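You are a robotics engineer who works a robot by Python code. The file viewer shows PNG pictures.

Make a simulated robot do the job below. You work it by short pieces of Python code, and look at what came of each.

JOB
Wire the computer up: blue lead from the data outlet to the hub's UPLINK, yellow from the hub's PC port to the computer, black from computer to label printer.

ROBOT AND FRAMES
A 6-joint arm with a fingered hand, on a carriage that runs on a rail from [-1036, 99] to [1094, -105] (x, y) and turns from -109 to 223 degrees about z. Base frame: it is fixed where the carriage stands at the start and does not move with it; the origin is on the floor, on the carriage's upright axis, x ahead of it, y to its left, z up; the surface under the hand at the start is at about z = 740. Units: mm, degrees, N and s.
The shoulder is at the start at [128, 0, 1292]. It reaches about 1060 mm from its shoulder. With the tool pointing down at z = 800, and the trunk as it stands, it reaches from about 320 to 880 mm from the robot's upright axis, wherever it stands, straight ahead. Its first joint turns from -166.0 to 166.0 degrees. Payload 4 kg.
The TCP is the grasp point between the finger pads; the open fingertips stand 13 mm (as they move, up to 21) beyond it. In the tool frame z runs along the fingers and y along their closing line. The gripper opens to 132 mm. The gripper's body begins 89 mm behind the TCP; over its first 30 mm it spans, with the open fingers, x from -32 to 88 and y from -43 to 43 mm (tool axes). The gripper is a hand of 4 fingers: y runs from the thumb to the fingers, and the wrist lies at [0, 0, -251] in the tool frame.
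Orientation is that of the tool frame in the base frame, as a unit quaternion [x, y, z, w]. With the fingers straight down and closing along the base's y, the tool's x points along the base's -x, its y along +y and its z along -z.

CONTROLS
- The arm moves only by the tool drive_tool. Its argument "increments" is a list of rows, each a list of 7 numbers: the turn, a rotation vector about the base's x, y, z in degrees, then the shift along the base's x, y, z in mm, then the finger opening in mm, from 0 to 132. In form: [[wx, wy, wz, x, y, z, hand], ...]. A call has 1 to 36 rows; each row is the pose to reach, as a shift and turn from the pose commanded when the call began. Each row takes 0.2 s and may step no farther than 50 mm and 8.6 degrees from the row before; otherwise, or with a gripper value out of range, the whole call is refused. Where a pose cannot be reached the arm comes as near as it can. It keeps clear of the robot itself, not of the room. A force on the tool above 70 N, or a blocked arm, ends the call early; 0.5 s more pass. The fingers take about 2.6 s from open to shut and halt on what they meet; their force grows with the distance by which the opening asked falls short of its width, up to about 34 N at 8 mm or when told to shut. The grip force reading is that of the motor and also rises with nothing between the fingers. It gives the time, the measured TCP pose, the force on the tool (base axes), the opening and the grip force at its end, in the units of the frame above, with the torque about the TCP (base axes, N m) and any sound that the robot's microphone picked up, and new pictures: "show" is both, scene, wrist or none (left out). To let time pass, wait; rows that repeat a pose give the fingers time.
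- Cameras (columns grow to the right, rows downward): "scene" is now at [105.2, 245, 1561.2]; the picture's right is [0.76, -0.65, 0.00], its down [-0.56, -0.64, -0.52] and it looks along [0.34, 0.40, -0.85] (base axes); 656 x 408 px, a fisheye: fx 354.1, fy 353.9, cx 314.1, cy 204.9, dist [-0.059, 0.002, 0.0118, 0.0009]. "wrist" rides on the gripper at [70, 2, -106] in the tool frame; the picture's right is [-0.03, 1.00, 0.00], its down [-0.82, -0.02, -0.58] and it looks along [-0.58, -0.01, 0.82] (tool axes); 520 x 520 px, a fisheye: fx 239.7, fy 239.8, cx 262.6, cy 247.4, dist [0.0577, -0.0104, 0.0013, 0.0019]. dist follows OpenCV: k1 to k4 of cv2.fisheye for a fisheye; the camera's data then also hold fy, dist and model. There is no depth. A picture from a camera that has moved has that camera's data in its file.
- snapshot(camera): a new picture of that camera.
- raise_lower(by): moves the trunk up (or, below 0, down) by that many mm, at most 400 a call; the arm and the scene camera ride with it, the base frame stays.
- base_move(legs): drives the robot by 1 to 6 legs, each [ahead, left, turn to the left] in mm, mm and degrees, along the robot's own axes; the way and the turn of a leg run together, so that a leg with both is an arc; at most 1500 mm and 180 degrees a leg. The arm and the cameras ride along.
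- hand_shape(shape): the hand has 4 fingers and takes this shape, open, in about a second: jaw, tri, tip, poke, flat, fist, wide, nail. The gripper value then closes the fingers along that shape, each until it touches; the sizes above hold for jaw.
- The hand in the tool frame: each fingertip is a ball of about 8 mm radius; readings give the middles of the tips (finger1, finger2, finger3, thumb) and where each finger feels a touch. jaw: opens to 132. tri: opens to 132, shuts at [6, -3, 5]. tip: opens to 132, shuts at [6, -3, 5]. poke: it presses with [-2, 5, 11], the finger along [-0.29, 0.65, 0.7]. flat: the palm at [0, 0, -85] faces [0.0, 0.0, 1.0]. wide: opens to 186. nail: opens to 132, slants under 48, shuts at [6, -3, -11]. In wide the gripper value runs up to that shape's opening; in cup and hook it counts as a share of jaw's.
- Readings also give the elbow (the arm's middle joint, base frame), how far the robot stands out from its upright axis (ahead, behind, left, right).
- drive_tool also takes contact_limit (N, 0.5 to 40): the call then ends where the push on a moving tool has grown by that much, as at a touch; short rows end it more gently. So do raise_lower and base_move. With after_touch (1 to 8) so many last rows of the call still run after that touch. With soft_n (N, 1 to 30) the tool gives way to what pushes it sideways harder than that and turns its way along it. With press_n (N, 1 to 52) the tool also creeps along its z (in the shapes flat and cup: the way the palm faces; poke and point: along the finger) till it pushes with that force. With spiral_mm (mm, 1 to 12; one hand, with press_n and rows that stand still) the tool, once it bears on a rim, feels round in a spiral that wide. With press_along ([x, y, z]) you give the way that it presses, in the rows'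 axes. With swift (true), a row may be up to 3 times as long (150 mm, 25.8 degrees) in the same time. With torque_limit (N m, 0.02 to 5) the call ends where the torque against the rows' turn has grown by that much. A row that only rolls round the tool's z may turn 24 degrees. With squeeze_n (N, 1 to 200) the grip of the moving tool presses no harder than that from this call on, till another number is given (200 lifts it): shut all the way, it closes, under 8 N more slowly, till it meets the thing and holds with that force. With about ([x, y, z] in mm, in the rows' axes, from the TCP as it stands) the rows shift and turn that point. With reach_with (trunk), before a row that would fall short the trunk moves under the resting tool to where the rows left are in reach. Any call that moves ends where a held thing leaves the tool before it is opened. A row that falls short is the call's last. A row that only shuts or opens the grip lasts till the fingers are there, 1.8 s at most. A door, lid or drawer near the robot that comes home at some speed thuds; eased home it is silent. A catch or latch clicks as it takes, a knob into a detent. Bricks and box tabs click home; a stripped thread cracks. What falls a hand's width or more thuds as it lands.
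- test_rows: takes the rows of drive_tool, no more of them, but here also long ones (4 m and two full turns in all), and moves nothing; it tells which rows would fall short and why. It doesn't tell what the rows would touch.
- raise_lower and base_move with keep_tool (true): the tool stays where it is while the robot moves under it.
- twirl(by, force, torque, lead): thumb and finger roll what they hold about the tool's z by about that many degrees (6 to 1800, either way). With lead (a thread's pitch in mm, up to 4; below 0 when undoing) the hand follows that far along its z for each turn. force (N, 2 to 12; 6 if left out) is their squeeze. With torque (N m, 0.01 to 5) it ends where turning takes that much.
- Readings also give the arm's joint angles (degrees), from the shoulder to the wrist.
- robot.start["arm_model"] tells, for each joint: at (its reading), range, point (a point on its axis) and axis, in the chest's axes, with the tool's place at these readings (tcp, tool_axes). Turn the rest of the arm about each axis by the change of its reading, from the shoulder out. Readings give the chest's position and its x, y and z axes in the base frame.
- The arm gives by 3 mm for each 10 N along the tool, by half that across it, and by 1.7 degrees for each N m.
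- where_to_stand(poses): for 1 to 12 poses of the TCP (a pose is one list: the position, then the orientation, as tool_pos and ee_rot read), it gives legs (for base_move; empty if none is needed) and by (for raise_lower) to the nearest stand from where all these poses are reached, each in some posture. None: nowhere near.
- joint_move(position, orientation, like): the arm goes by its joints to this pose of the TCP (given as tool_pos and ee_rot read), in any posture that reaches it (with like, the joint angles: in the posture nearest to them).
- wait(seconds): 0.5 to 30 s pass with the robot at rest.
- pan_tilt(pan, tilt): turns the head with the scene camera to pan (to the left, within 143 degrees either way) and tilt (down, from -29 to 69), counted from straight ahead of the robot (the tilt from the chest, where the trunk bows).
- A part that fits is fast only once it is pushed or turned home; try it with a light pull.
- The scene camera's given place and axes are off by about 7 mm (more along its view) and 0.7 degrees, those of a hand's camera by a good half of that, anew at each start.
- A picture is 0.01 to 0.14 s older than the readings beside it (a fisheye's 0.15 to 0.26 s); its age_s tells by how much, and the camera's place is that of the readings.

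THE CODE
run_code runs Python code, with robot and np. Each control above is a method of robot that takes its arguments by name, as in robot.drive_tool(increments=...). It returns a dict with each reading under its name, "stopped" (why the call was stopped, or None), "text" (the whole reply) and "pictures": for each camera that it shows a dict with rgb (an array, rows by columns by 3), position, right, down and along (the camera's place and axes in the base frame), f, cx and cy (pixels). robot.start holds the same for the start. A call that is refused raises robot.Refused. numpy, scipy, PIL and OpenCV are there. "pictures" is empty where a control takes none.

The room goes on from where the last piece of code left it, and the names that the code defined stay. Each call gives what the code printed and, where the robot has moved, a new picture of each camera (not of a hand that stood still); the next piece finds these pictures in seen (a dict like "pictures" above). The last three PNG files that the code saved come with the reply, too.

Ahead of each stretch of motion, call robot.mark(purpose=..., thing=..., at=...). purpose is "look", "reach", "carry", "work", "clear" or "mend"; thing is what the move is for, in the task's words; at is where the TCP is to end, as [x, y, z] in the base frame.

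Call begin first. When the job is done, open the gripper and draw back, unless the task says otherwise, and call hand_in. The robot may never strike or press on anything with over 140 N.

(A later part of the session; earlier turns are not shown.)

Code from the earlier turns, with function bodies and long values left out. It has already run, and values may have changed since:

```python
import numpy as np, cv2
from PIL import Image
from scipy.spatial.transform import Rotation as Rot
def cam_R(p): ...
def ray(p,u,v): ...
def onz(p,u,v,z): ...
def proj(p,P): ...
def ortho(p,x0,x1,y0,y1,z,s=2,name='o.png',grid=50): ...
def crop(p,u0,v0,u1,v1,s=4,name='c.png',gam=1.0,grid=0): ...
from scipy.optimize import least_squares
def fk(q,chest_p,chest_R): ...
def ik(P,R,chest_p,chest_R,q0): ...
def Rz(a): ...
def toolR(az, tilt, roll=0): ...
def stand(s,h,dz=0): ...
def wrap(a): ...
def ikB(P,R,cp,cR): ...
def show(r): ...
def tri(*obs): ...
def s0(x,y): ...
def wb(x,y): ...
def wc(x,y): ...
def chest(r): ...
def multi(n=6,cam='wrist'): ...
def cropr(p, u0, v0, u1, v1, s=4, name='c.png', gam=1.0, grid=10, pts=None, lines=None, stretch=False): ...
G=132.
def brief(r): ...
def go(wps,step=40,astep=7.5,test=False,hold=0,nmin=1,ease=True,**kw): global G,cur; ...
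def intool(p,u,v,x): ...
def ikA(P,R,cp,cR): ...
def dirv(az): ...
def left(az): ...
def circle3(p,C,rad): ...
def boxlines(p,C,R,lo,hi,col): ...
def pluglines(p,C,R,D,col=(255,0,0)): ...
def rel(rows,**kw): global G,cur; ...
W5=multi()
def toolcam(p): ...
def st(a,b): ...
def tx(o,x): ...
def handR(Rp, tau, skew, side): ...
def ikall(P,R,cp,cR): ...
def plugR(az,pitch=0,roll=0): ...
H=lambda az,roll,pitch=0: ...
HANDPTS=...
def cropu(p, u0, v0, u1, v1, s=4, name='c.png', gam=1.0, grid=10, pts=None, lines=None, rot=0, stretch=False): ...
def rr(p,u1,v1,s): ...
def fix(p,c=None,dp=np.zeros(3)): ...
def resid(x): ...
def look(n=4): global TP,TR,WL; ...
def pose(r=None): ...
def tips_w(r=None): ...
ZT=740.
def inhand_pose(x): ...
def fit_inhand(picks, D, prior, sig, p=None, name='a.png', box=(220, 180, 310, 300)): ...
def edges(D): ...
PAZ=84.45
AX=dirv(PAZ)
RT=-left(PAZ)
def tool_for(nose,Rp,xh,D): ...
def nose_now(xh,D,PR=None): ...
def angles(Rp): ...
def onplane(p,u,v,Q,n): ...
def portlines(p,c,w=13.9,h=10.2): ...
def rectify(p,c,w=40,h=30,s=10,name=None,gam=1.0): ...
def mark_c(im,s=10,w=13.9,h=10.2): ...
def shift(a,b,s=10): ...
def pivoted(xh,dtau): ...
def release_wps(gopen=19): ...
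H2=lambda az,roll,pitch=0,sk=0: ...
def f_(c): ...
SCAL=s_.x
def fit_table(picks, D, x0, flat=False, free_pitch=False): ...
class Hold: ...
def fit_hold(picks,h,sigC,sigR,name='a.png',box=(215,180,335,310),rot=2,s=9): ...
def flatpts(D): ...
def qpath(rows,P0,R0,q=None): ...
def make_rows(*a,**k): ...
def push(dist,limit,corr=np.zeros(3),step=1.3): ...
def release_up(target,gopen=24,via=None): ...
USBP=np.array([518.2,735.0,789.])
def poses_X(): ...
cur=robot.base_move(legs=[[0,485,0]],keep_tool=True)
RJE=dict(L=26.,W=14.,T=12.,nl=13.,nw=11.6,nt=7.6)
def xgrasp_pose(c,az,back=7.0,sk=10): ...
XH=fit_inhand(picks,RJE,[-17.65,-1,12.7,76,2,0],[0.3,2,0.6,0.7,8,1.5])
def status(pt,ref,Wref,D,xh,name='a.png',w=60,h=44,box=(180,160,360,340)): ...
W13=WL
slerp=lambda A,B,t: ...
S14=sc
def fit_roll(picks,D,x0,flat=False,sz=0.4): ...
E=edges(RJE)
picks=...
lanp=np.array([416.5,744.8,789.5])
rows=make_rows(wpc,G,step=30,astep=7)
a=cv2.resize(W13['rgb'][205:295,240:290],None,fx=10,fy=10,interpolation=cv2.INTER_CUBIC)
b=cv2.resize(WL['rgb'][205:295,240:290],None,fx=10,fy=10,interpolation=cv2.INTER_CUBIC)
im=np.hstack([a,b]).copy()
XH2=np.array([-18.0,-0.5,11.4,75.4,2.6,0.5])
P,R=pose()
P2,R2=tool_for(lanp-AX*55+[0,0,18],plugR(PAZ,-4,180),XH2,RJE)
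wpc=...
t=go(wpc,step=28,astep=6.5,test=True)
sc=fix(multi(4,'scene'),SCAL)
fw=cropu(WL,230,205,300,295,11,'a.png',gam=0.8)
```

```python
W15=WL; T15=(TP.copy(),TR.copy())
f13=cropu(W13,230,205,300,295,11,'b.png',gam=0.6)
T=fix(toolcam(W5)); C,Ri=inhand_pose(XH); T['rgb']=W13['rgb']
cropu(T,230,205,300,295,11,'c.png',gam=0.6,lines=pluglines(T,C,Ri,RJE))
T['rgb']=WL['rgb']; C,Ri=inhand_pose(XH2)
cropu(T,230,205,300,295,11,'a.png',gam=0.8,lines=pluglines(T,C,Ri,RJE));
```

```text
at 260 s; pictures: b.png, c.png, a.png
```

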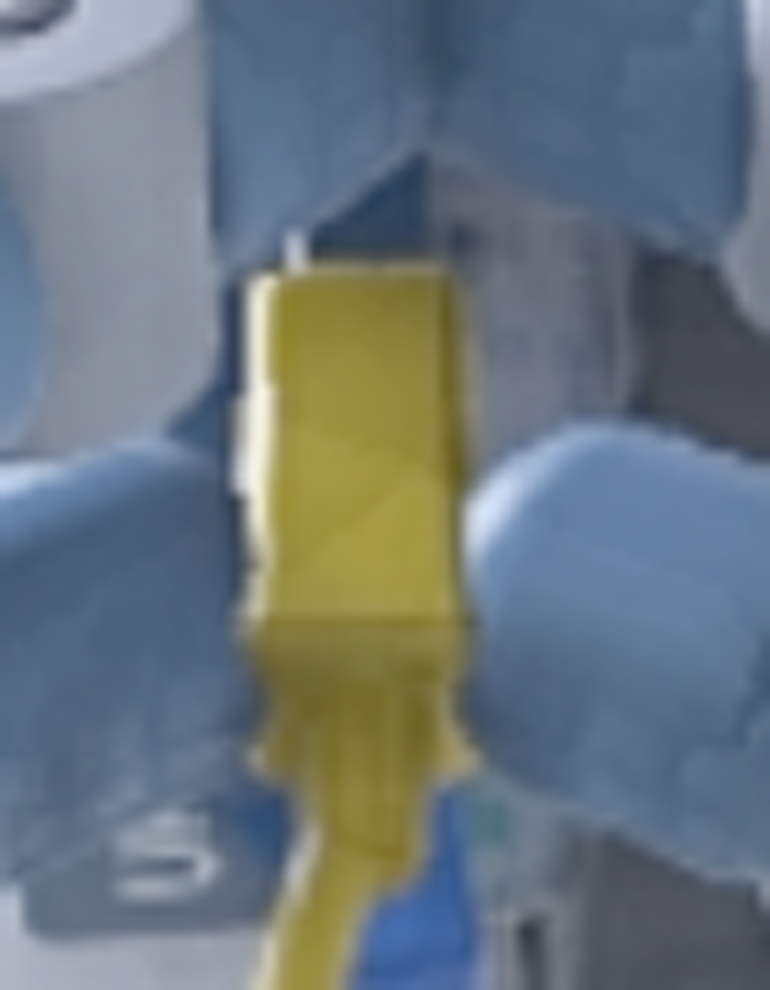

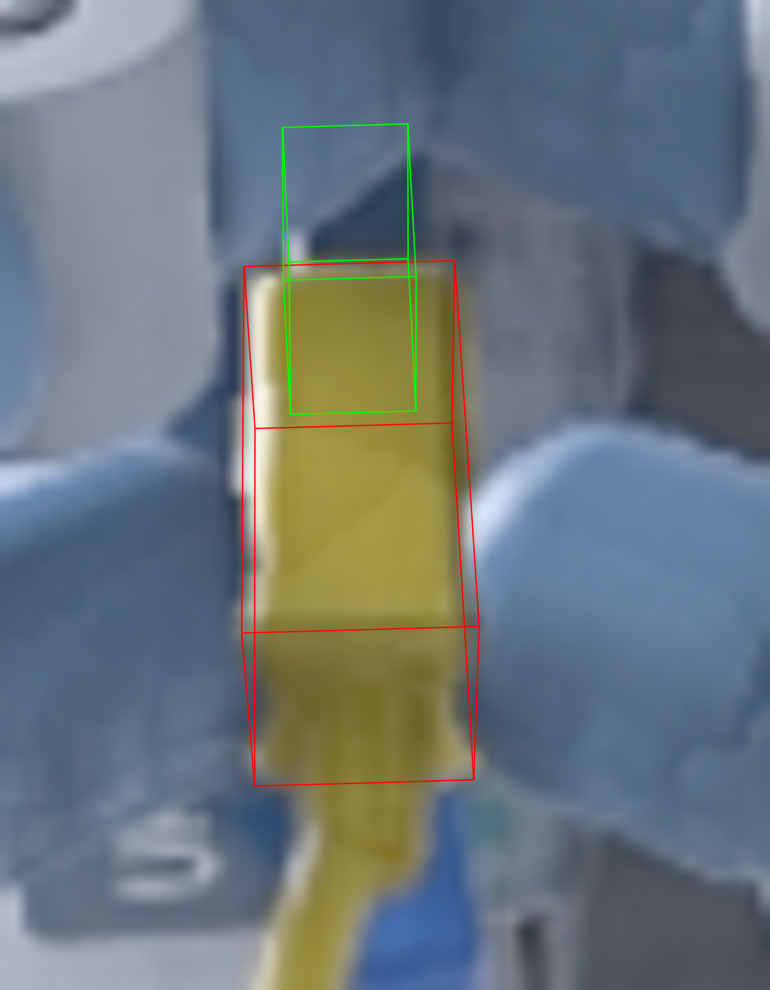

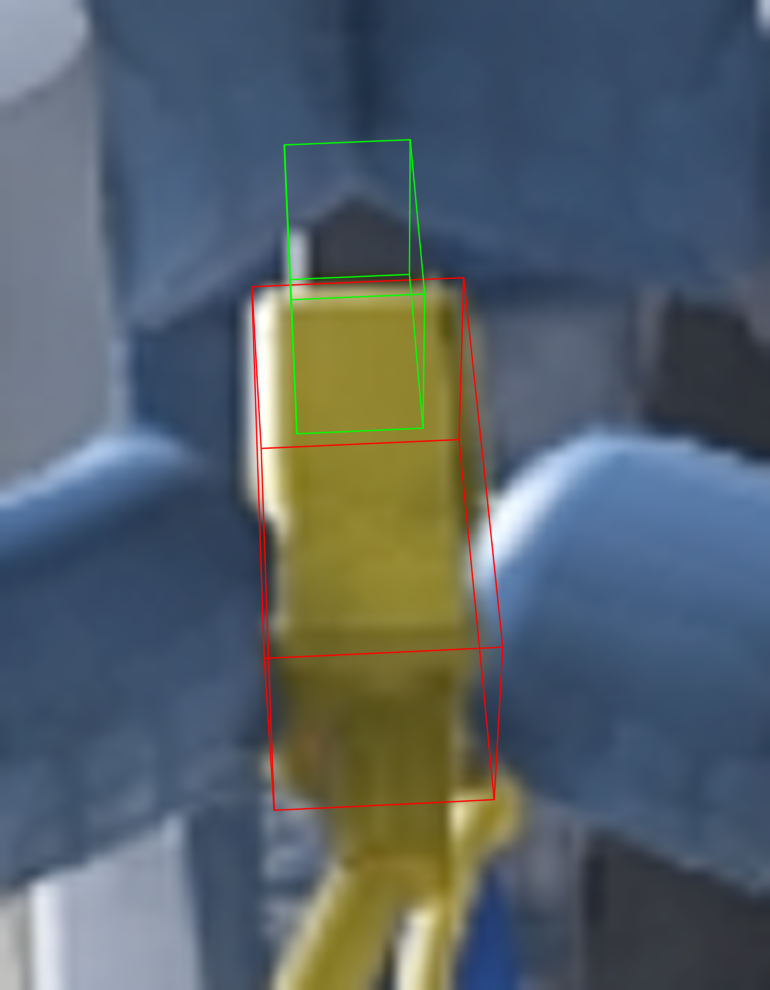

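```python
T=fix(toolcam(W5)); C,Ri=inhand_pose(XH)
feat=[([13,6.5,0],(5,21)),([-13,6.5,0],(16,10)),([-13,-6.5,0],(16,14)),([-21,0,0],(24,6)),([17,5.8,-3.8],(1,None))]
def fdiff(x):
    C2,R2_=inhand_pose(x); r=[]
    for Q,(du,dv) in feat:
        d=(proj(T,C2+R2_@np.array(Q,float))-proj(T,C+Ri@np.array(Q,float)))*11
        r.append((d[0]-du)/3)
        if dv is not None: r.append((d[1]-dv)/3)
    # distance is fixed by the pinch lying on the boot
    pin=R2_.T@(np.array([-18.0,-0.2,2.6])-C2); pin0=Ri.T@(np.array([-18.0,-1.3,3.7])-C)
    r+=[(pin[1]-pin0[1])/0.7,(x[5]-0.3)/1.5]
    return r
s=least_squares(fdiff,XH2); print(s.x,np.round(s.fun,1)); XH2=s.x
a=rectify(WL,lanp+[0,0,6]+RT*5,50,40,name='a.png',gam=0.7); b=rectify(WL,np.array(USBP)+[0,0,6],60,44,name='b.png',gam=0.7)
b=rectify(W13,lanp+[0,0,6]+RT*5,50,40,name='c.png',gam=0.7)
```

```text
[-18.33  -0.74  12.18  77.86   2.69   0.11] [-0.5 -0.3  0.6 -0.9  0.3  0.4 -0.6  0.7  0.3  0.7 -0.1]
at 260 s; pictures: a.png, b.png, c.png
```

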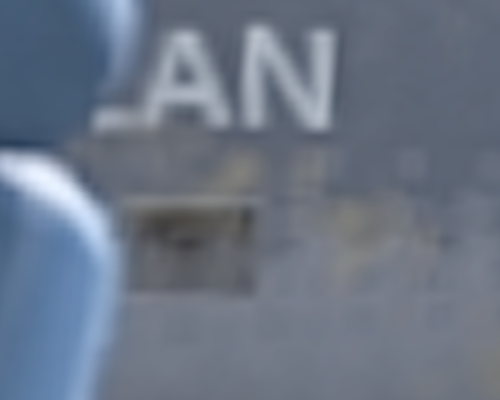

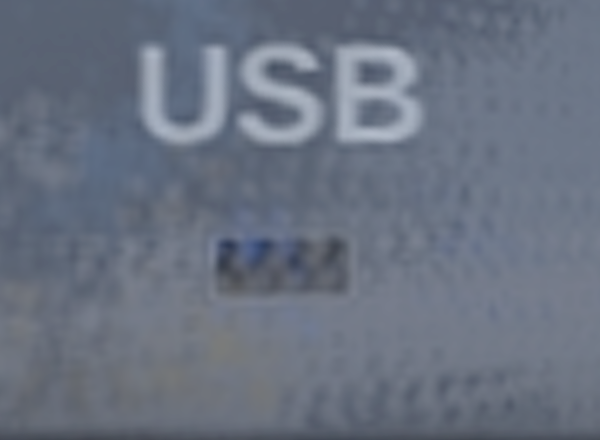

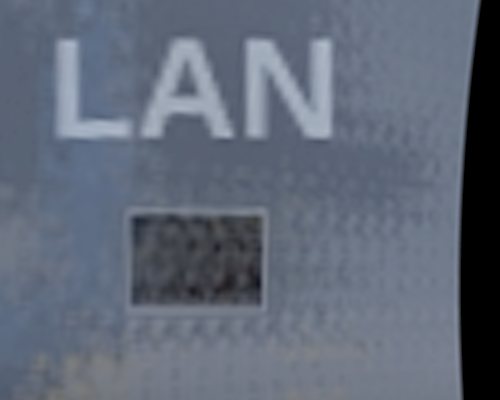

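```python
lm=lanp-RT*1.0+[0,0,1.0]; usbm=np.array(USBP)-RT*1.7+[0,0,1.2]
P1,R1=tool_for(lm-AX*5.5-RT*0.3+[0,0,0.2],plugR(PAZ,-3.5,180),XH2,RJE)
print((P1+HANDPTS@R1.T)[:,2].min())
robot.mark(purpose='carry',thing="yellow lead's second plug to the computer's LAN port",at=[float(x) for x in P1+AX*18])
go([(P1-AX*22+[0,0,6],R1,G),(P1,R1,G)],step=12,hold=2)
print(cur.get('mean force'))
p2,n=status(lm,usbm+[0,0,6],W15,RJE,XH2)
Image.fromarray(np.rot90(WL['rgb'],3)).resize((1040,1040),Image.BICUBIC).save('b.png')
```

```text
746.7852276990423
stopped: None | time: 261.9 | tool_pos: [431.1, 703.8, 790.7] | ee_rot: [0.745, 0.038, -0.047, -0.664] | wrist_force: [0.7, -0.3, -0.8] | wrist_torque: [-0.01, 0.01, 0.0] | finger_gap: 14.2 | finger_force: 34.3 | joint angles: [33.3, 88.3, 0.0, 108.4, 133.6, 95.2, -10.9]
  * mean force [0.06, -0.04, -0.25]
  * touch [None, [-17.5, 5.4, 2.3], [-18.2, -6.5, 3.2], None]
  * joints allow a turn about the tool's z of [180.0, -160.0]
  tips [[18.6, 4.3, -0.9], [-17.8, 10.1, 1.8], [-18.2, -10.6, 2.8], [18.6, -6.1, 1.1]]
[0.06, -0.04, -0.25]
odometry -1.9 1.3 0.94 | port-nose: along 5.82 right 0.47 up 0.30 [ 84.76  -3.85 180.02]
at 263 s; pictures: scene, wrist, r.png, a.png, b.png
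```

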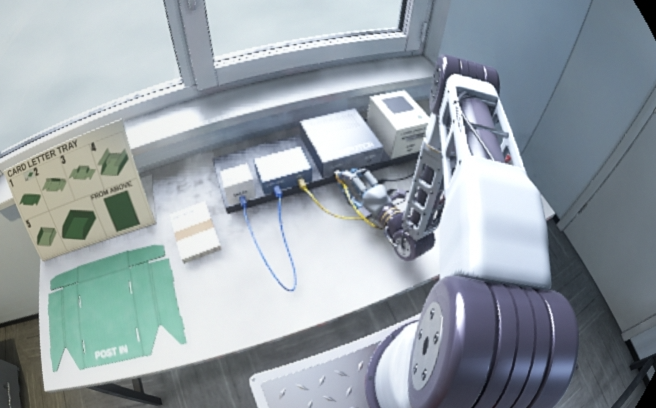

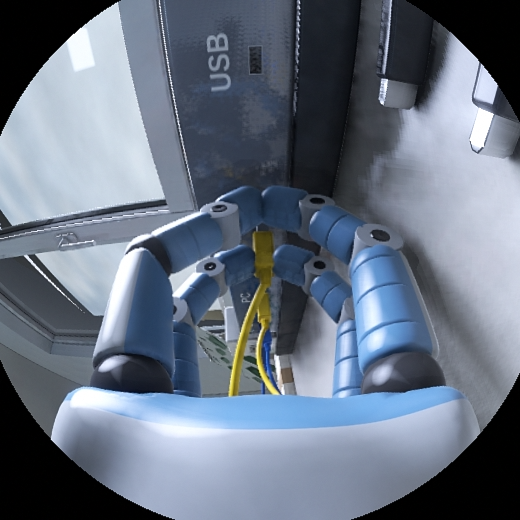

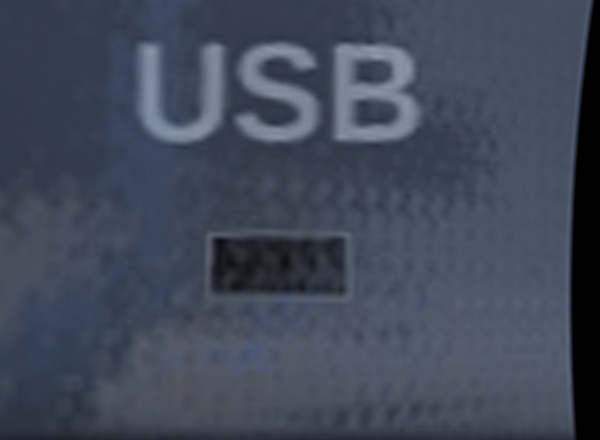

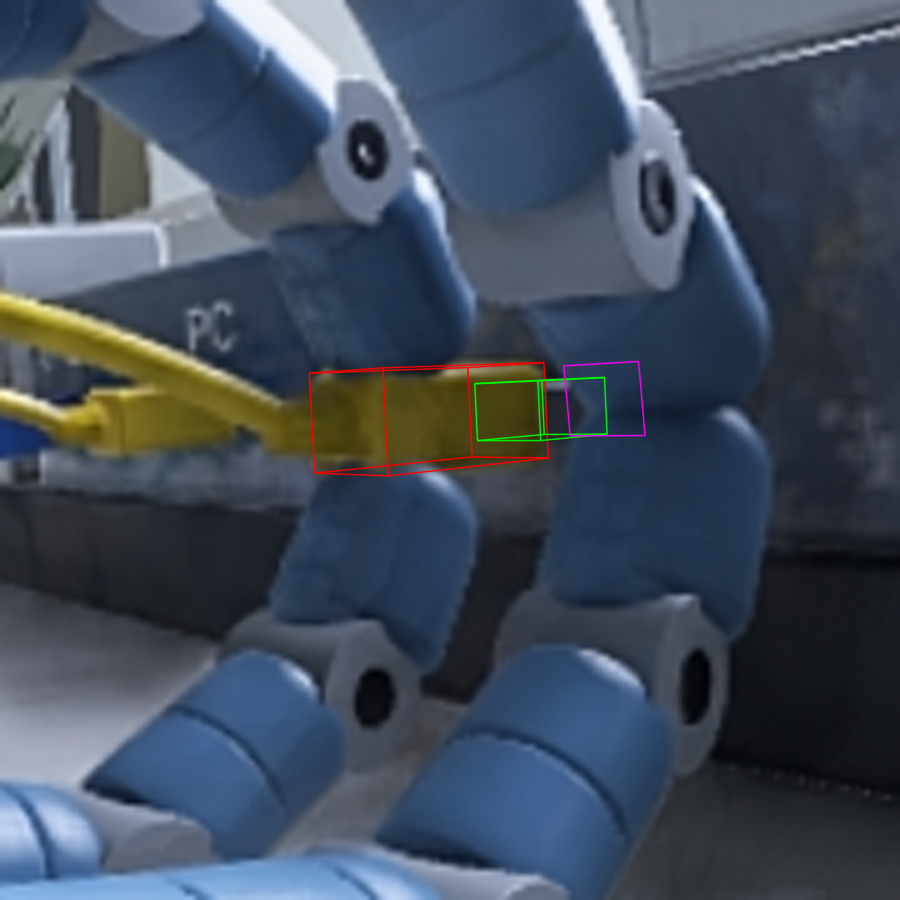

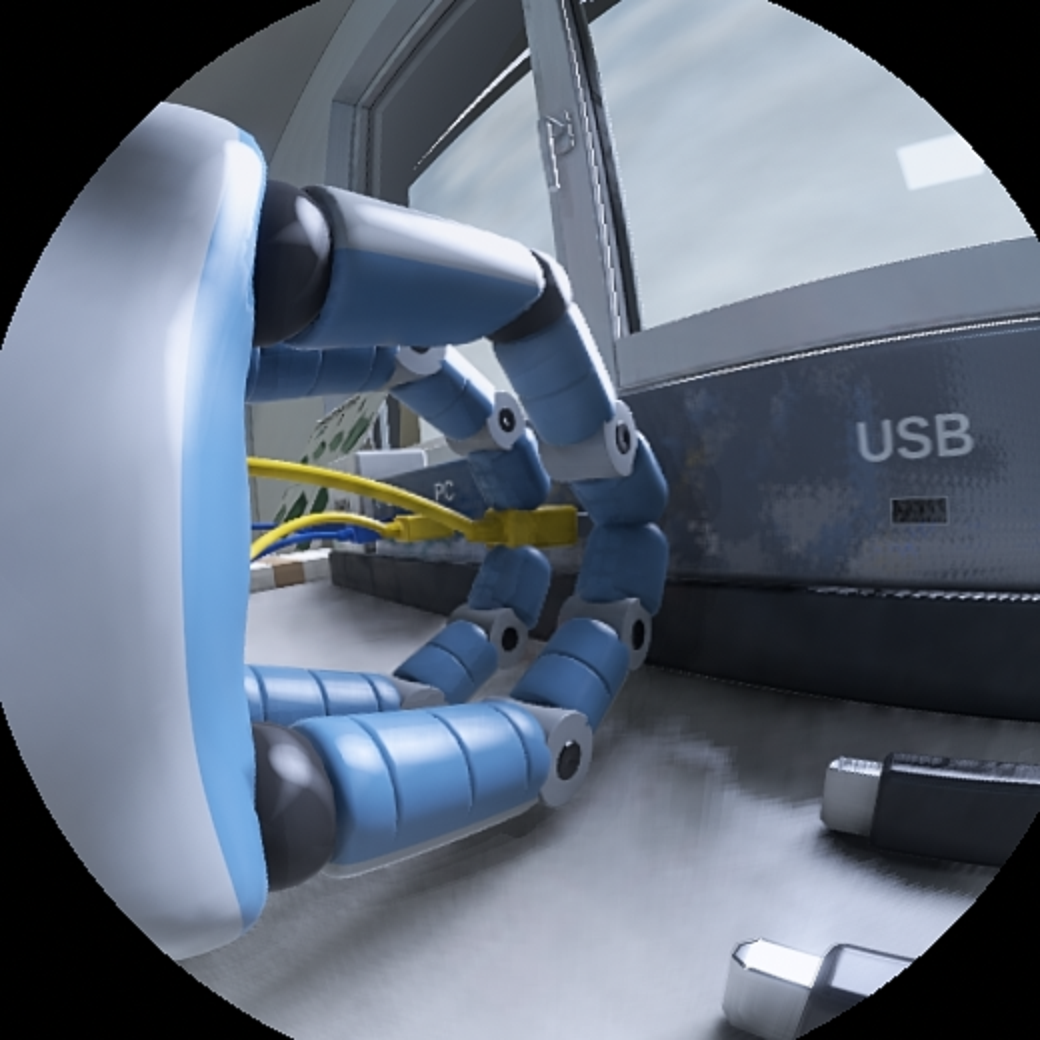

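```python
W16=WL; T16=(TP.copy(),TR.copy()); p16=p2.copy()
P,R=pose()
robot.mark(purpose='work',thing="push the yellow plug into the computer's LAN port",at=[float(x) for x in P+AX*19])
r=push(22.5,15,corr=RT*0.0+np.array([0,0,0.1]))
look(5); n,Rp=nose_now(XH2,RJE,(TP,TR)); print('depth',(n-p16)@AX,'right',(n-p16)@RT,'up',(n-p16)[2],angles(Rp))
W17=WL
cropu(WL,190,170,350,330,6,'b.png',rot=3,gam=0.7);
```

```text
stopped: stopped in row 18: the force on the tool changed by as much as was asked; the commanded pose now lies on the row's line, as far along as the tool got | time: 269.0 | tool_pos: [434.0, 719.1, 790.2] | ee_rot: [0.744, 0.037, -0.048, -0.666] | wrist_force: [0.7, 0.3, -1.6] | wrist_torque: [0.0, -0.04, -0.05] | finger_gap: 14.2 | finger_force: 34.5 | joint angles: [32.1, 88.0, 0.0, 106.7, 134.9, 94.0, -9.2]
  * touch [None, [-18.4, 5.8, 2.3], [-18.2, -5.4, 2.9], None]
  * joints allow a turn about the tool's z of [180.0, -160.0]
  * stopped in row 18 the force on the tool changed by as much as was asked; the commanded pose now lies on the row's line, as far along as the tool got
  tips [[18.6, 4.3, -0.9], [-17.3, 10.9, 2.7], [-18.2, -10.6, 2.8], [18.6, -6.1, 1.1]]
depth 11.43513026231073 right 0.13272981660989527 up -2.2694184358726943 [ 84.82  -3.81 180.04]
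at 270 s; pictures: scene, wrist, b.png
```

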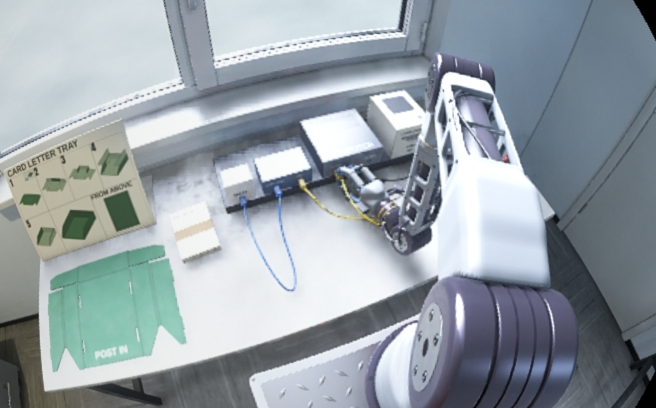

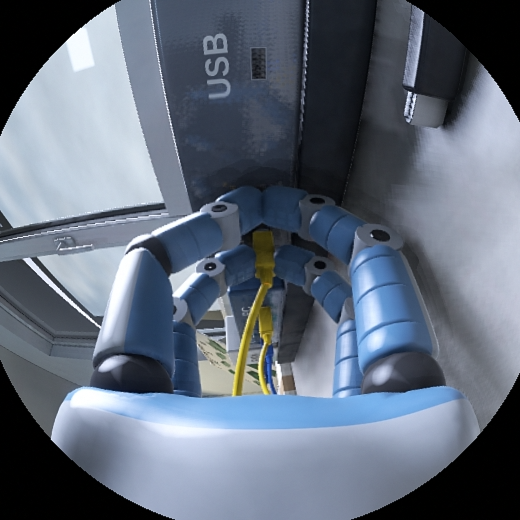

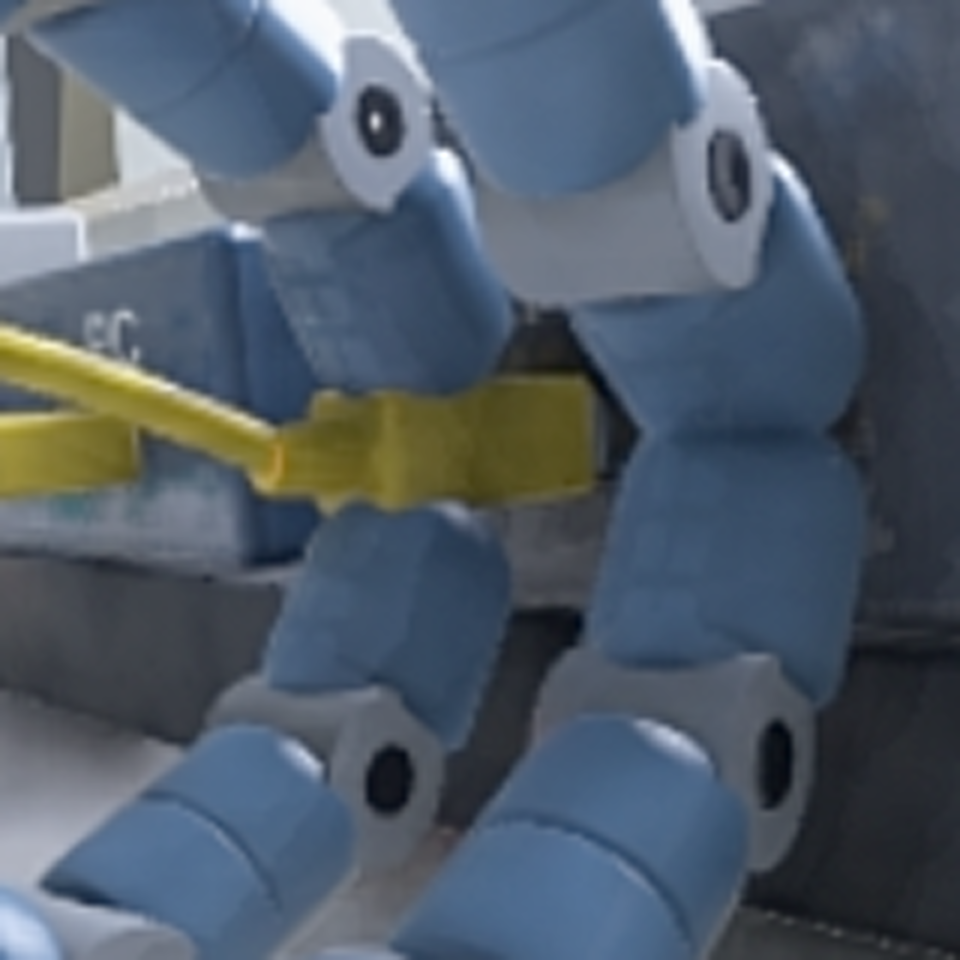

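```python
dx,dz,sc_=shift(rectify(W16,usbm+[0,0,6],60,44),rectify(WL,usbm+[0,0,6],60,44)); print(dx,dz,sc_)
r=push(8.5,24,corr=np.array([0,0,-0.4]),step=1.1)
look(5); n,Rp=nose_now(XH2,RJE,(TP,TR)); print('depth',(n-p16)@AX,'right',(n-p16)@RT,'up',(n-p16)[2],angles(Rp))
cropu(WL,190,170,350,330,6,'b.png',rot=3,gam=0.7);
```

```text
0.3 -1.9 0.9
stopped: None | time: 273.7 | tool_pos: [433.8, 722.7, 792.0] | ee_rot: [0.745, 0.037, -0.049, -0.664] | wrist_force: [0.1, -13.0, -1.3] | wrist_torque: [0.0, -0.01, 0.23] | finger_gap: 14.3 | finger_force: 33.6 | joint angles: [31.8, 87.9, 0.0, 106.4, 135.1, 93.6, -8.7]
  * touch [None, [-18.3, 6.2, 1.8], [-17.6, -6.3, 2.3], None]
  * joints allow a turn about the tool's z of [180.0, -160.0]
  * heard snap
  tips [[18.6, 4.3, -0.9], [-17.3, 10.9, 2.7], [-18.6, -11.1, 1.5], [18.6, -6.1, 1.1]]
depth 13.824583534830468 right 1.8078293882121828 up -1.0409745408348954 [ 84.81  -3.9  180.26]
at 275 s; pictures: scene, wrist, b.png
```

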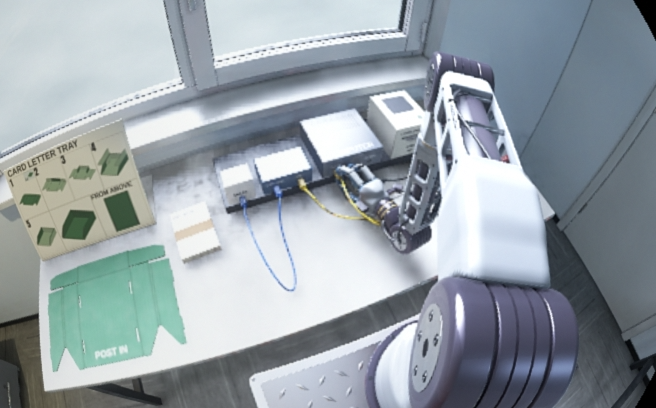

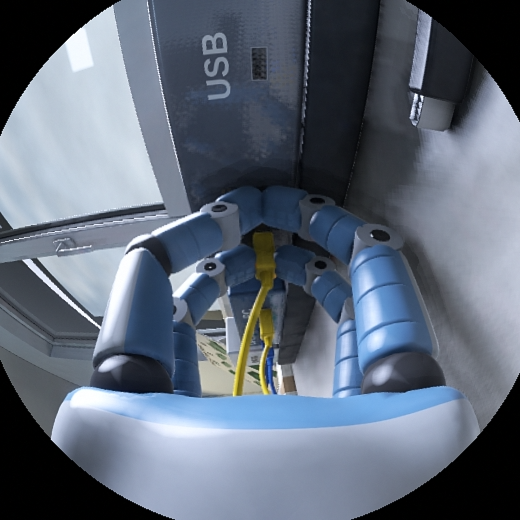

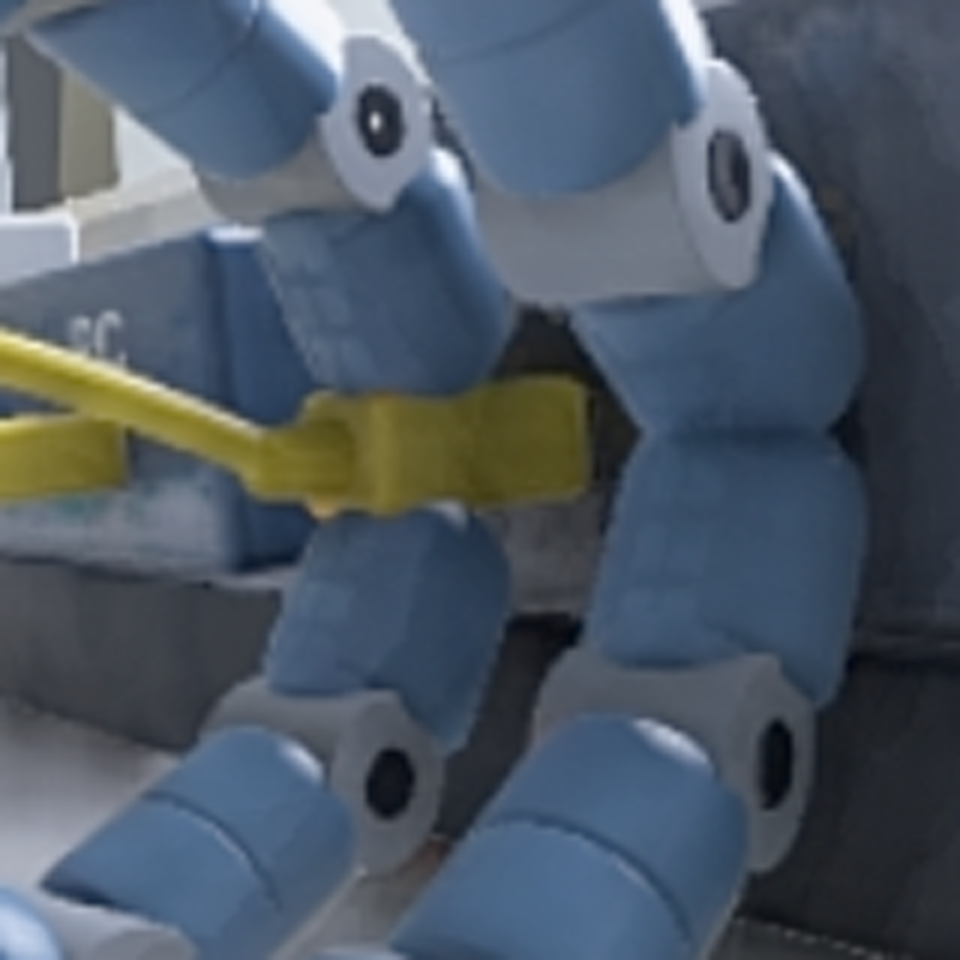

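```python
P,R=pose()
robot.mark(purpose='work',thing="try the yellow plug with a light pull",at=[float(x) for x in P-AX*3])
rel([[0,0,0,*(-AX*d),G] for d in (2.5,5,7,8,8,8)])
print(cur.get('mean force'))
look(4); W18=WL; n,Rp=nose_now(XH2,RJE,(TP,TR)); print('depth',(n-p16)@AX)
f15=cropu(W15,345,0,470,125,8,'a.png',rot=3,gam=0.6)
f16=cropu(W16,365,0,520,170,6,'b.png',rot=3,gam=0.6)
```

```text
stopped: None | time: 277.9 | tool_pos: [434.4, 720.5, 791.7] | ee_rot: [0.744, 0.035, -0.045, -0.666] | wrist_force: [0.0, 3.9, -1.9] | wrist_torque: [0.0, -0.02, -0.06] | finger_gap: 14.2 | finger_force: 34.3 | joint angles: [31.9, 87.9, 0.0, 106.7, 135.4, 94.1, -9.1]
  * mean force [0.01, 4.11, -2.85]
  * touch [None, [-19.0, 5.7, 1.9], [-18.1, -5.7, 2.9], None]
  * joints allow a turn about the tool's z of [180.0, -160.0]
  tips [[18.6, 4.3, -0.9], [-17.3, 10.9, 2.7], [-18.2, -10.8, 2.7], [18.6, -6.1, 1.1]]
[0.01, 4.11, -2.85]
depth 11.66743012179598
at 279 s; pictures: scene, wrist, a.png, b.png
```

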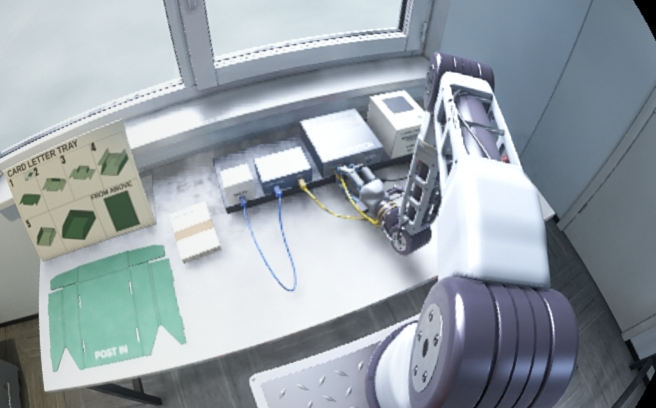

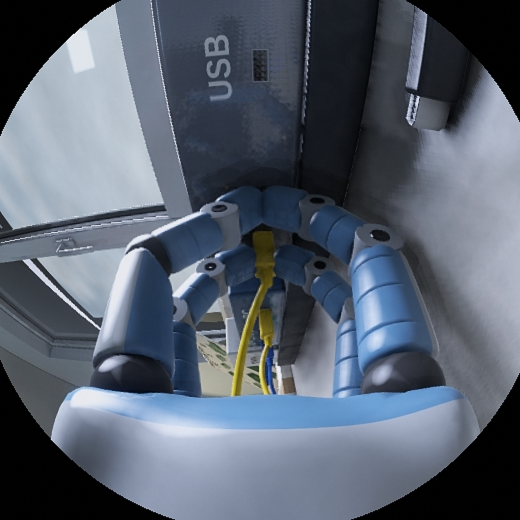

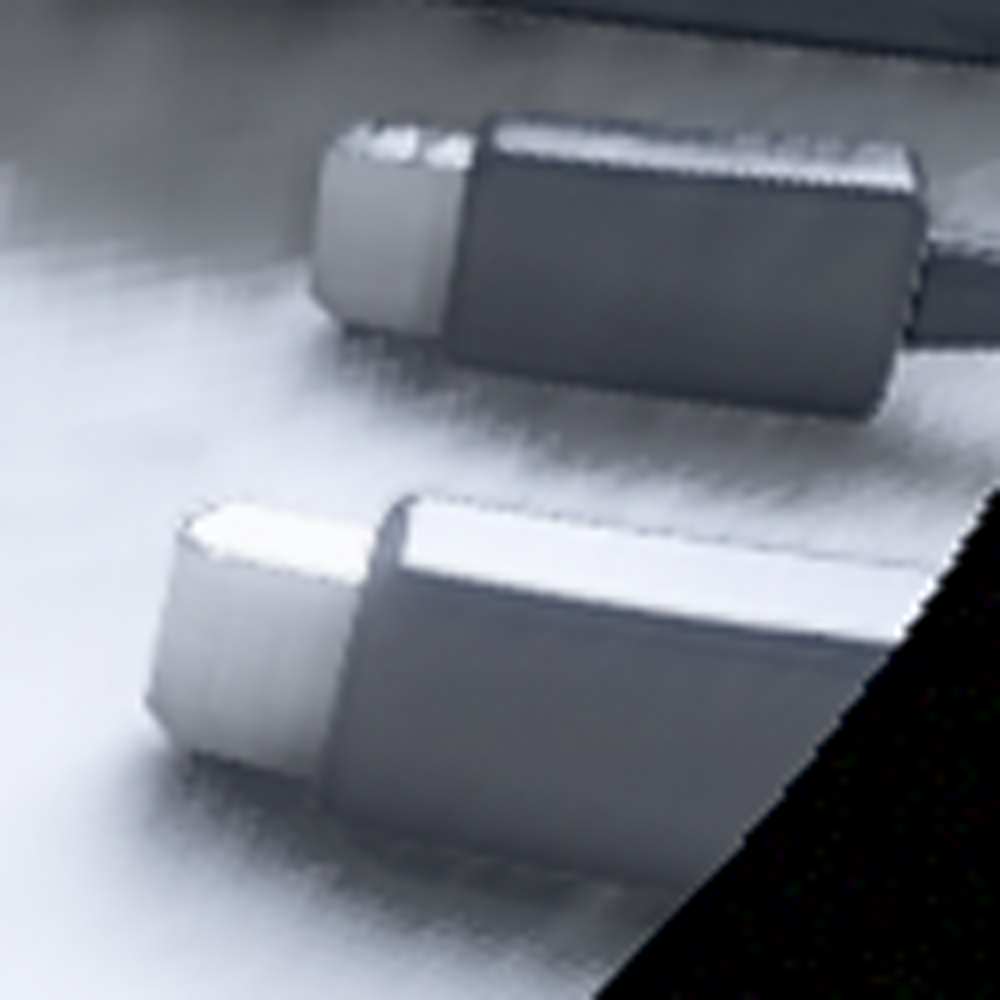

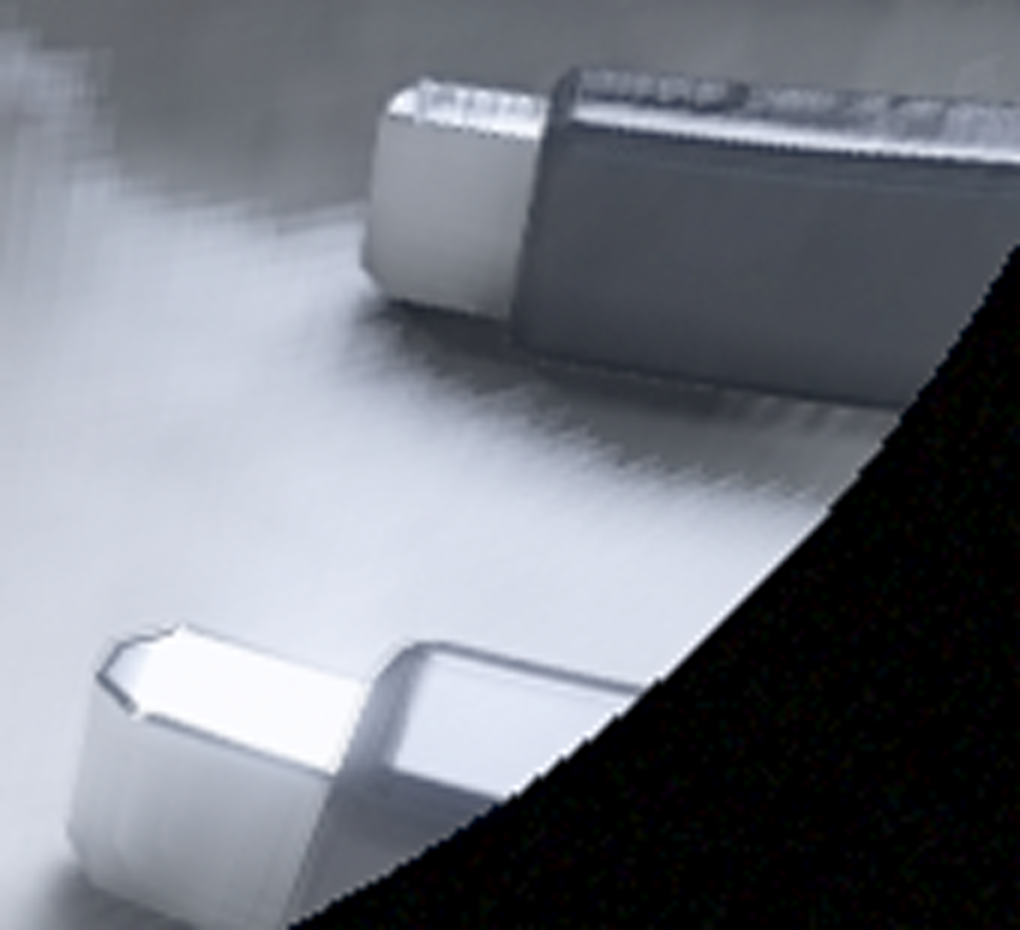

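```python
# plug frame here: a along, l left (toward -y for az 180 = near side), u up
def kpt(x,o,spec):
    L,W,T_,nl,nw,nt=x[:6]; cx,cy,az=x[6+3*o:9+3*o]
    part,a,l,u=spec
    if part=='b': q=[a*L/2,l*T_/2,u*W/2]
    else: q=[L/2+a*nl,l*nt/2,u*nw/2]
    return np.array([cx,cy,ZT+W/2+x[12]])+plugR(az)@np.array(q)
pts_=[(0,('b',1,1,1),f15(478,160)),(0,('b',1,1,-1),f15(440,360)),(0,('b',-1,1,1),f15(930,203)),(0,('b',-1,1,-1),f15(880,424)),(0,('b',1,-1,1),f15(488,114)),(0,('b',-1,-1,1),f15(914,148)),
 (0,('n',0,1,1),f15(468,171)),(0,('n',0,1,-1),f15(438,337)),(0,('n',1,1,1),f15(322,155)),(0,('n',1,1,-1),f15(305,320)),
 (1,('b',1,1,1),f15(375,580)),(1,('b',1,1,-1),f15(315,820)),(1,('b',1,-1,1),f15(398,490)),(1,('n',0,1,1),f15(358,586)),(1,('n',0,1,-1),f15(310,776)),(1,('n',1,1,1),f15(178,552)),(1,('n',1,1,-1),f15(142,740)),
 (0,('b',1,1,1),f16(548,128)),(0,('b',1,1,-1),f16(510,352)),(0,('b',1,-1,1),f16(566,66)),(0,('n',0,1,1),f16(540,139)),(0,('n',0,1,-1),f16(508,319)),(0,('n',1,1,1),f16(378,112)),(0,('n',1,1,-1),f16(358,292)),
 (1,('b',1,-1,1),f16(405,638)),(1,('n',0,1,1),f16(332,775)),(1,('n',1,1,1),f16(92,695)),(1,('n',1,1,-1),f16(58,868))]
def fk_(x):
    r=[]
    for o,spec,(p,u,v) in pts_: r+=list((proj(p,kpt(x,o,spec))-[u,v])/0.8)
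    return r+[x[12]/0.7]
s=least_squares(fk_,[30,16,8,12,12,4.5,533,677,180,533,637,180,0],loss='soft_l1'); print(np.round(s.x,2)); print(np.round(s.fun,1))
sc=fix(multi(4,'scene'),SCAL)
ortho(S14,480,900,520,780,745,2.4,'o.png');
```

```text
[ 30.87  15.68   7.03  10.58  13.12   4.12 526.4  688.1  178.94 526.15 646.57 183.83  -3.06]
[-1.1  3.9  0.   3.3 -0.2 -0.1 -0.4  0.9 -1.6  3.7 -0.1 -0.9 -1.7  2.3 -0.7  2.1 -2.4  4.  -1.9  4.8  0.   3.5 -0.6  3.8 -0.1  4.7 -0.7  1.1  0.4
  1.5 -0.9  6.6 -0.2  6.7  2.4 -2.   0.1 -0.6  2.  -1.   1.1 -3.6  0.5 -2.7  1.  -0.8 -0.7  0.3  0.  -2.5  0.  -9.5  1.5 -1.3  0.7 -1.5 -4.4]
at 281 s; pictures: o.png
```

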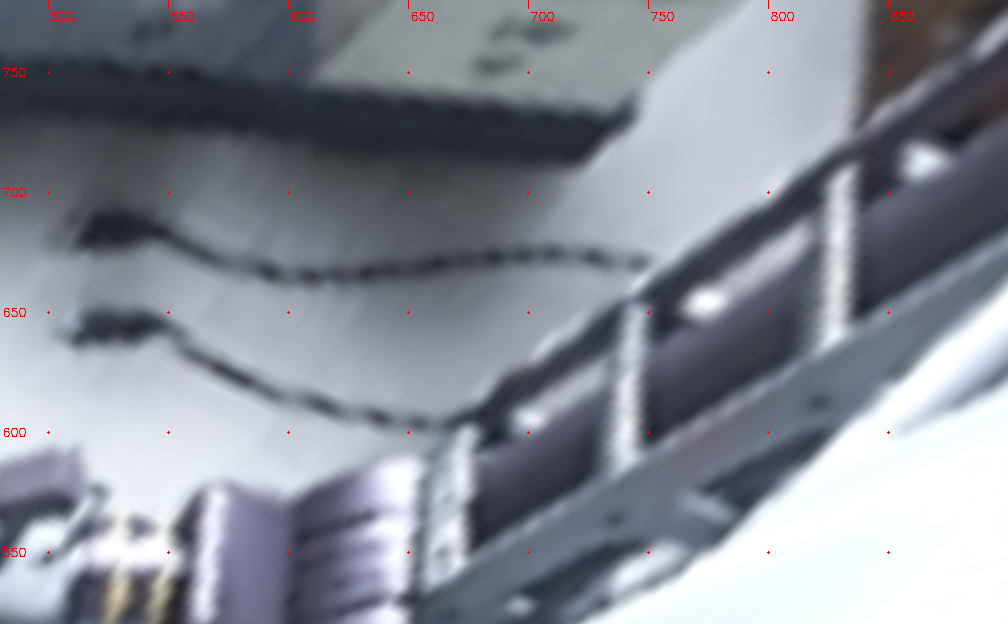

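```python
def moved(p,d,w=None):
    q=dict(p); q['position']=np.array(p['position'])+d
    if w is not None:
        Rm=Rot.from_rotvec(w,degrees=True).as_matrix()
        for k in ('right','down','along'): q[k]=Rm@np.array(p[k])
    return q
def fk2(x):
    r=[]; V={id(W15):moved(W15,x[13:16]),id(W16):moved(W16,x[16:19])}
    for o,spec,(p,u,v) in pts_: r+=list((proj(V[id(p)],kpt(x,o,spec))-[u,v])/0.8)
    return r+[x[12]/0.2]+list(x[13:19]/1.2)
s=least_squares(fk2,[30,16,8,12,12,4.5,533,677,180,533,637,180,0,0,0,0,0,0,0],loss='soft_l1'); print(np.round(s.x,2)); print(np.round(s.fun,1))
x=s.x; UD=dict(L=x[0],W=x[1],T=x[2],nl=x[3],nw=x[4],nt=x[5])
for nm,p,d,box,sc_ in (('a.png',W15,x[13:16],(345,0,470,125),8),('b.png',W16,x[16:19],(365,0,520,170),6)):
    q=moved(p,d); L=[]
    for o in (0,1): L+=pluglines(q,np.array([x[6+3*o],x[7+3*o],ZT+x[1]/2]),plugR(x[8+3*o],0,90),UD)
    cropu(q,*box,sc_,nm,rot=3,gam=0.6,lines=L)
```

```text
[ 28.61  15.21   6.62   9.23  12.51   4.59 525.61 683.63 179.46 525.23 642.71 179.11   0.01  -0.99  -0.17   0.55   0.99   0.17  -0.96]
[-0.2  0.8  1.   0.5 -0.1 -0.1 -0.2  0.9 -0.6  1.   0.2 -0.8 -0.1 -0.5  0.6 -0.7 -0.5 -1.1 -0.2 -0.1 -0.1  0.7 -0.6  1.2  0.5  0.3  0.4 -1.8  1.1
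 -1.3 -0.7 -0.1 -0.4  0.4  0.2  0.1 -0.6  1.5 -0.1  1.1  0.2 -1.3  0.2 -0.4  0.6 -0.9 -0.3  0.3 -0.6  0.8  1.2 -2.4 -0.1  0.3 -0.2 -0.1  0.  -0.8
 -0.1  0.5  0.8  0.1 -0.8]
at 281 s; pictures: a.png, b.png
```

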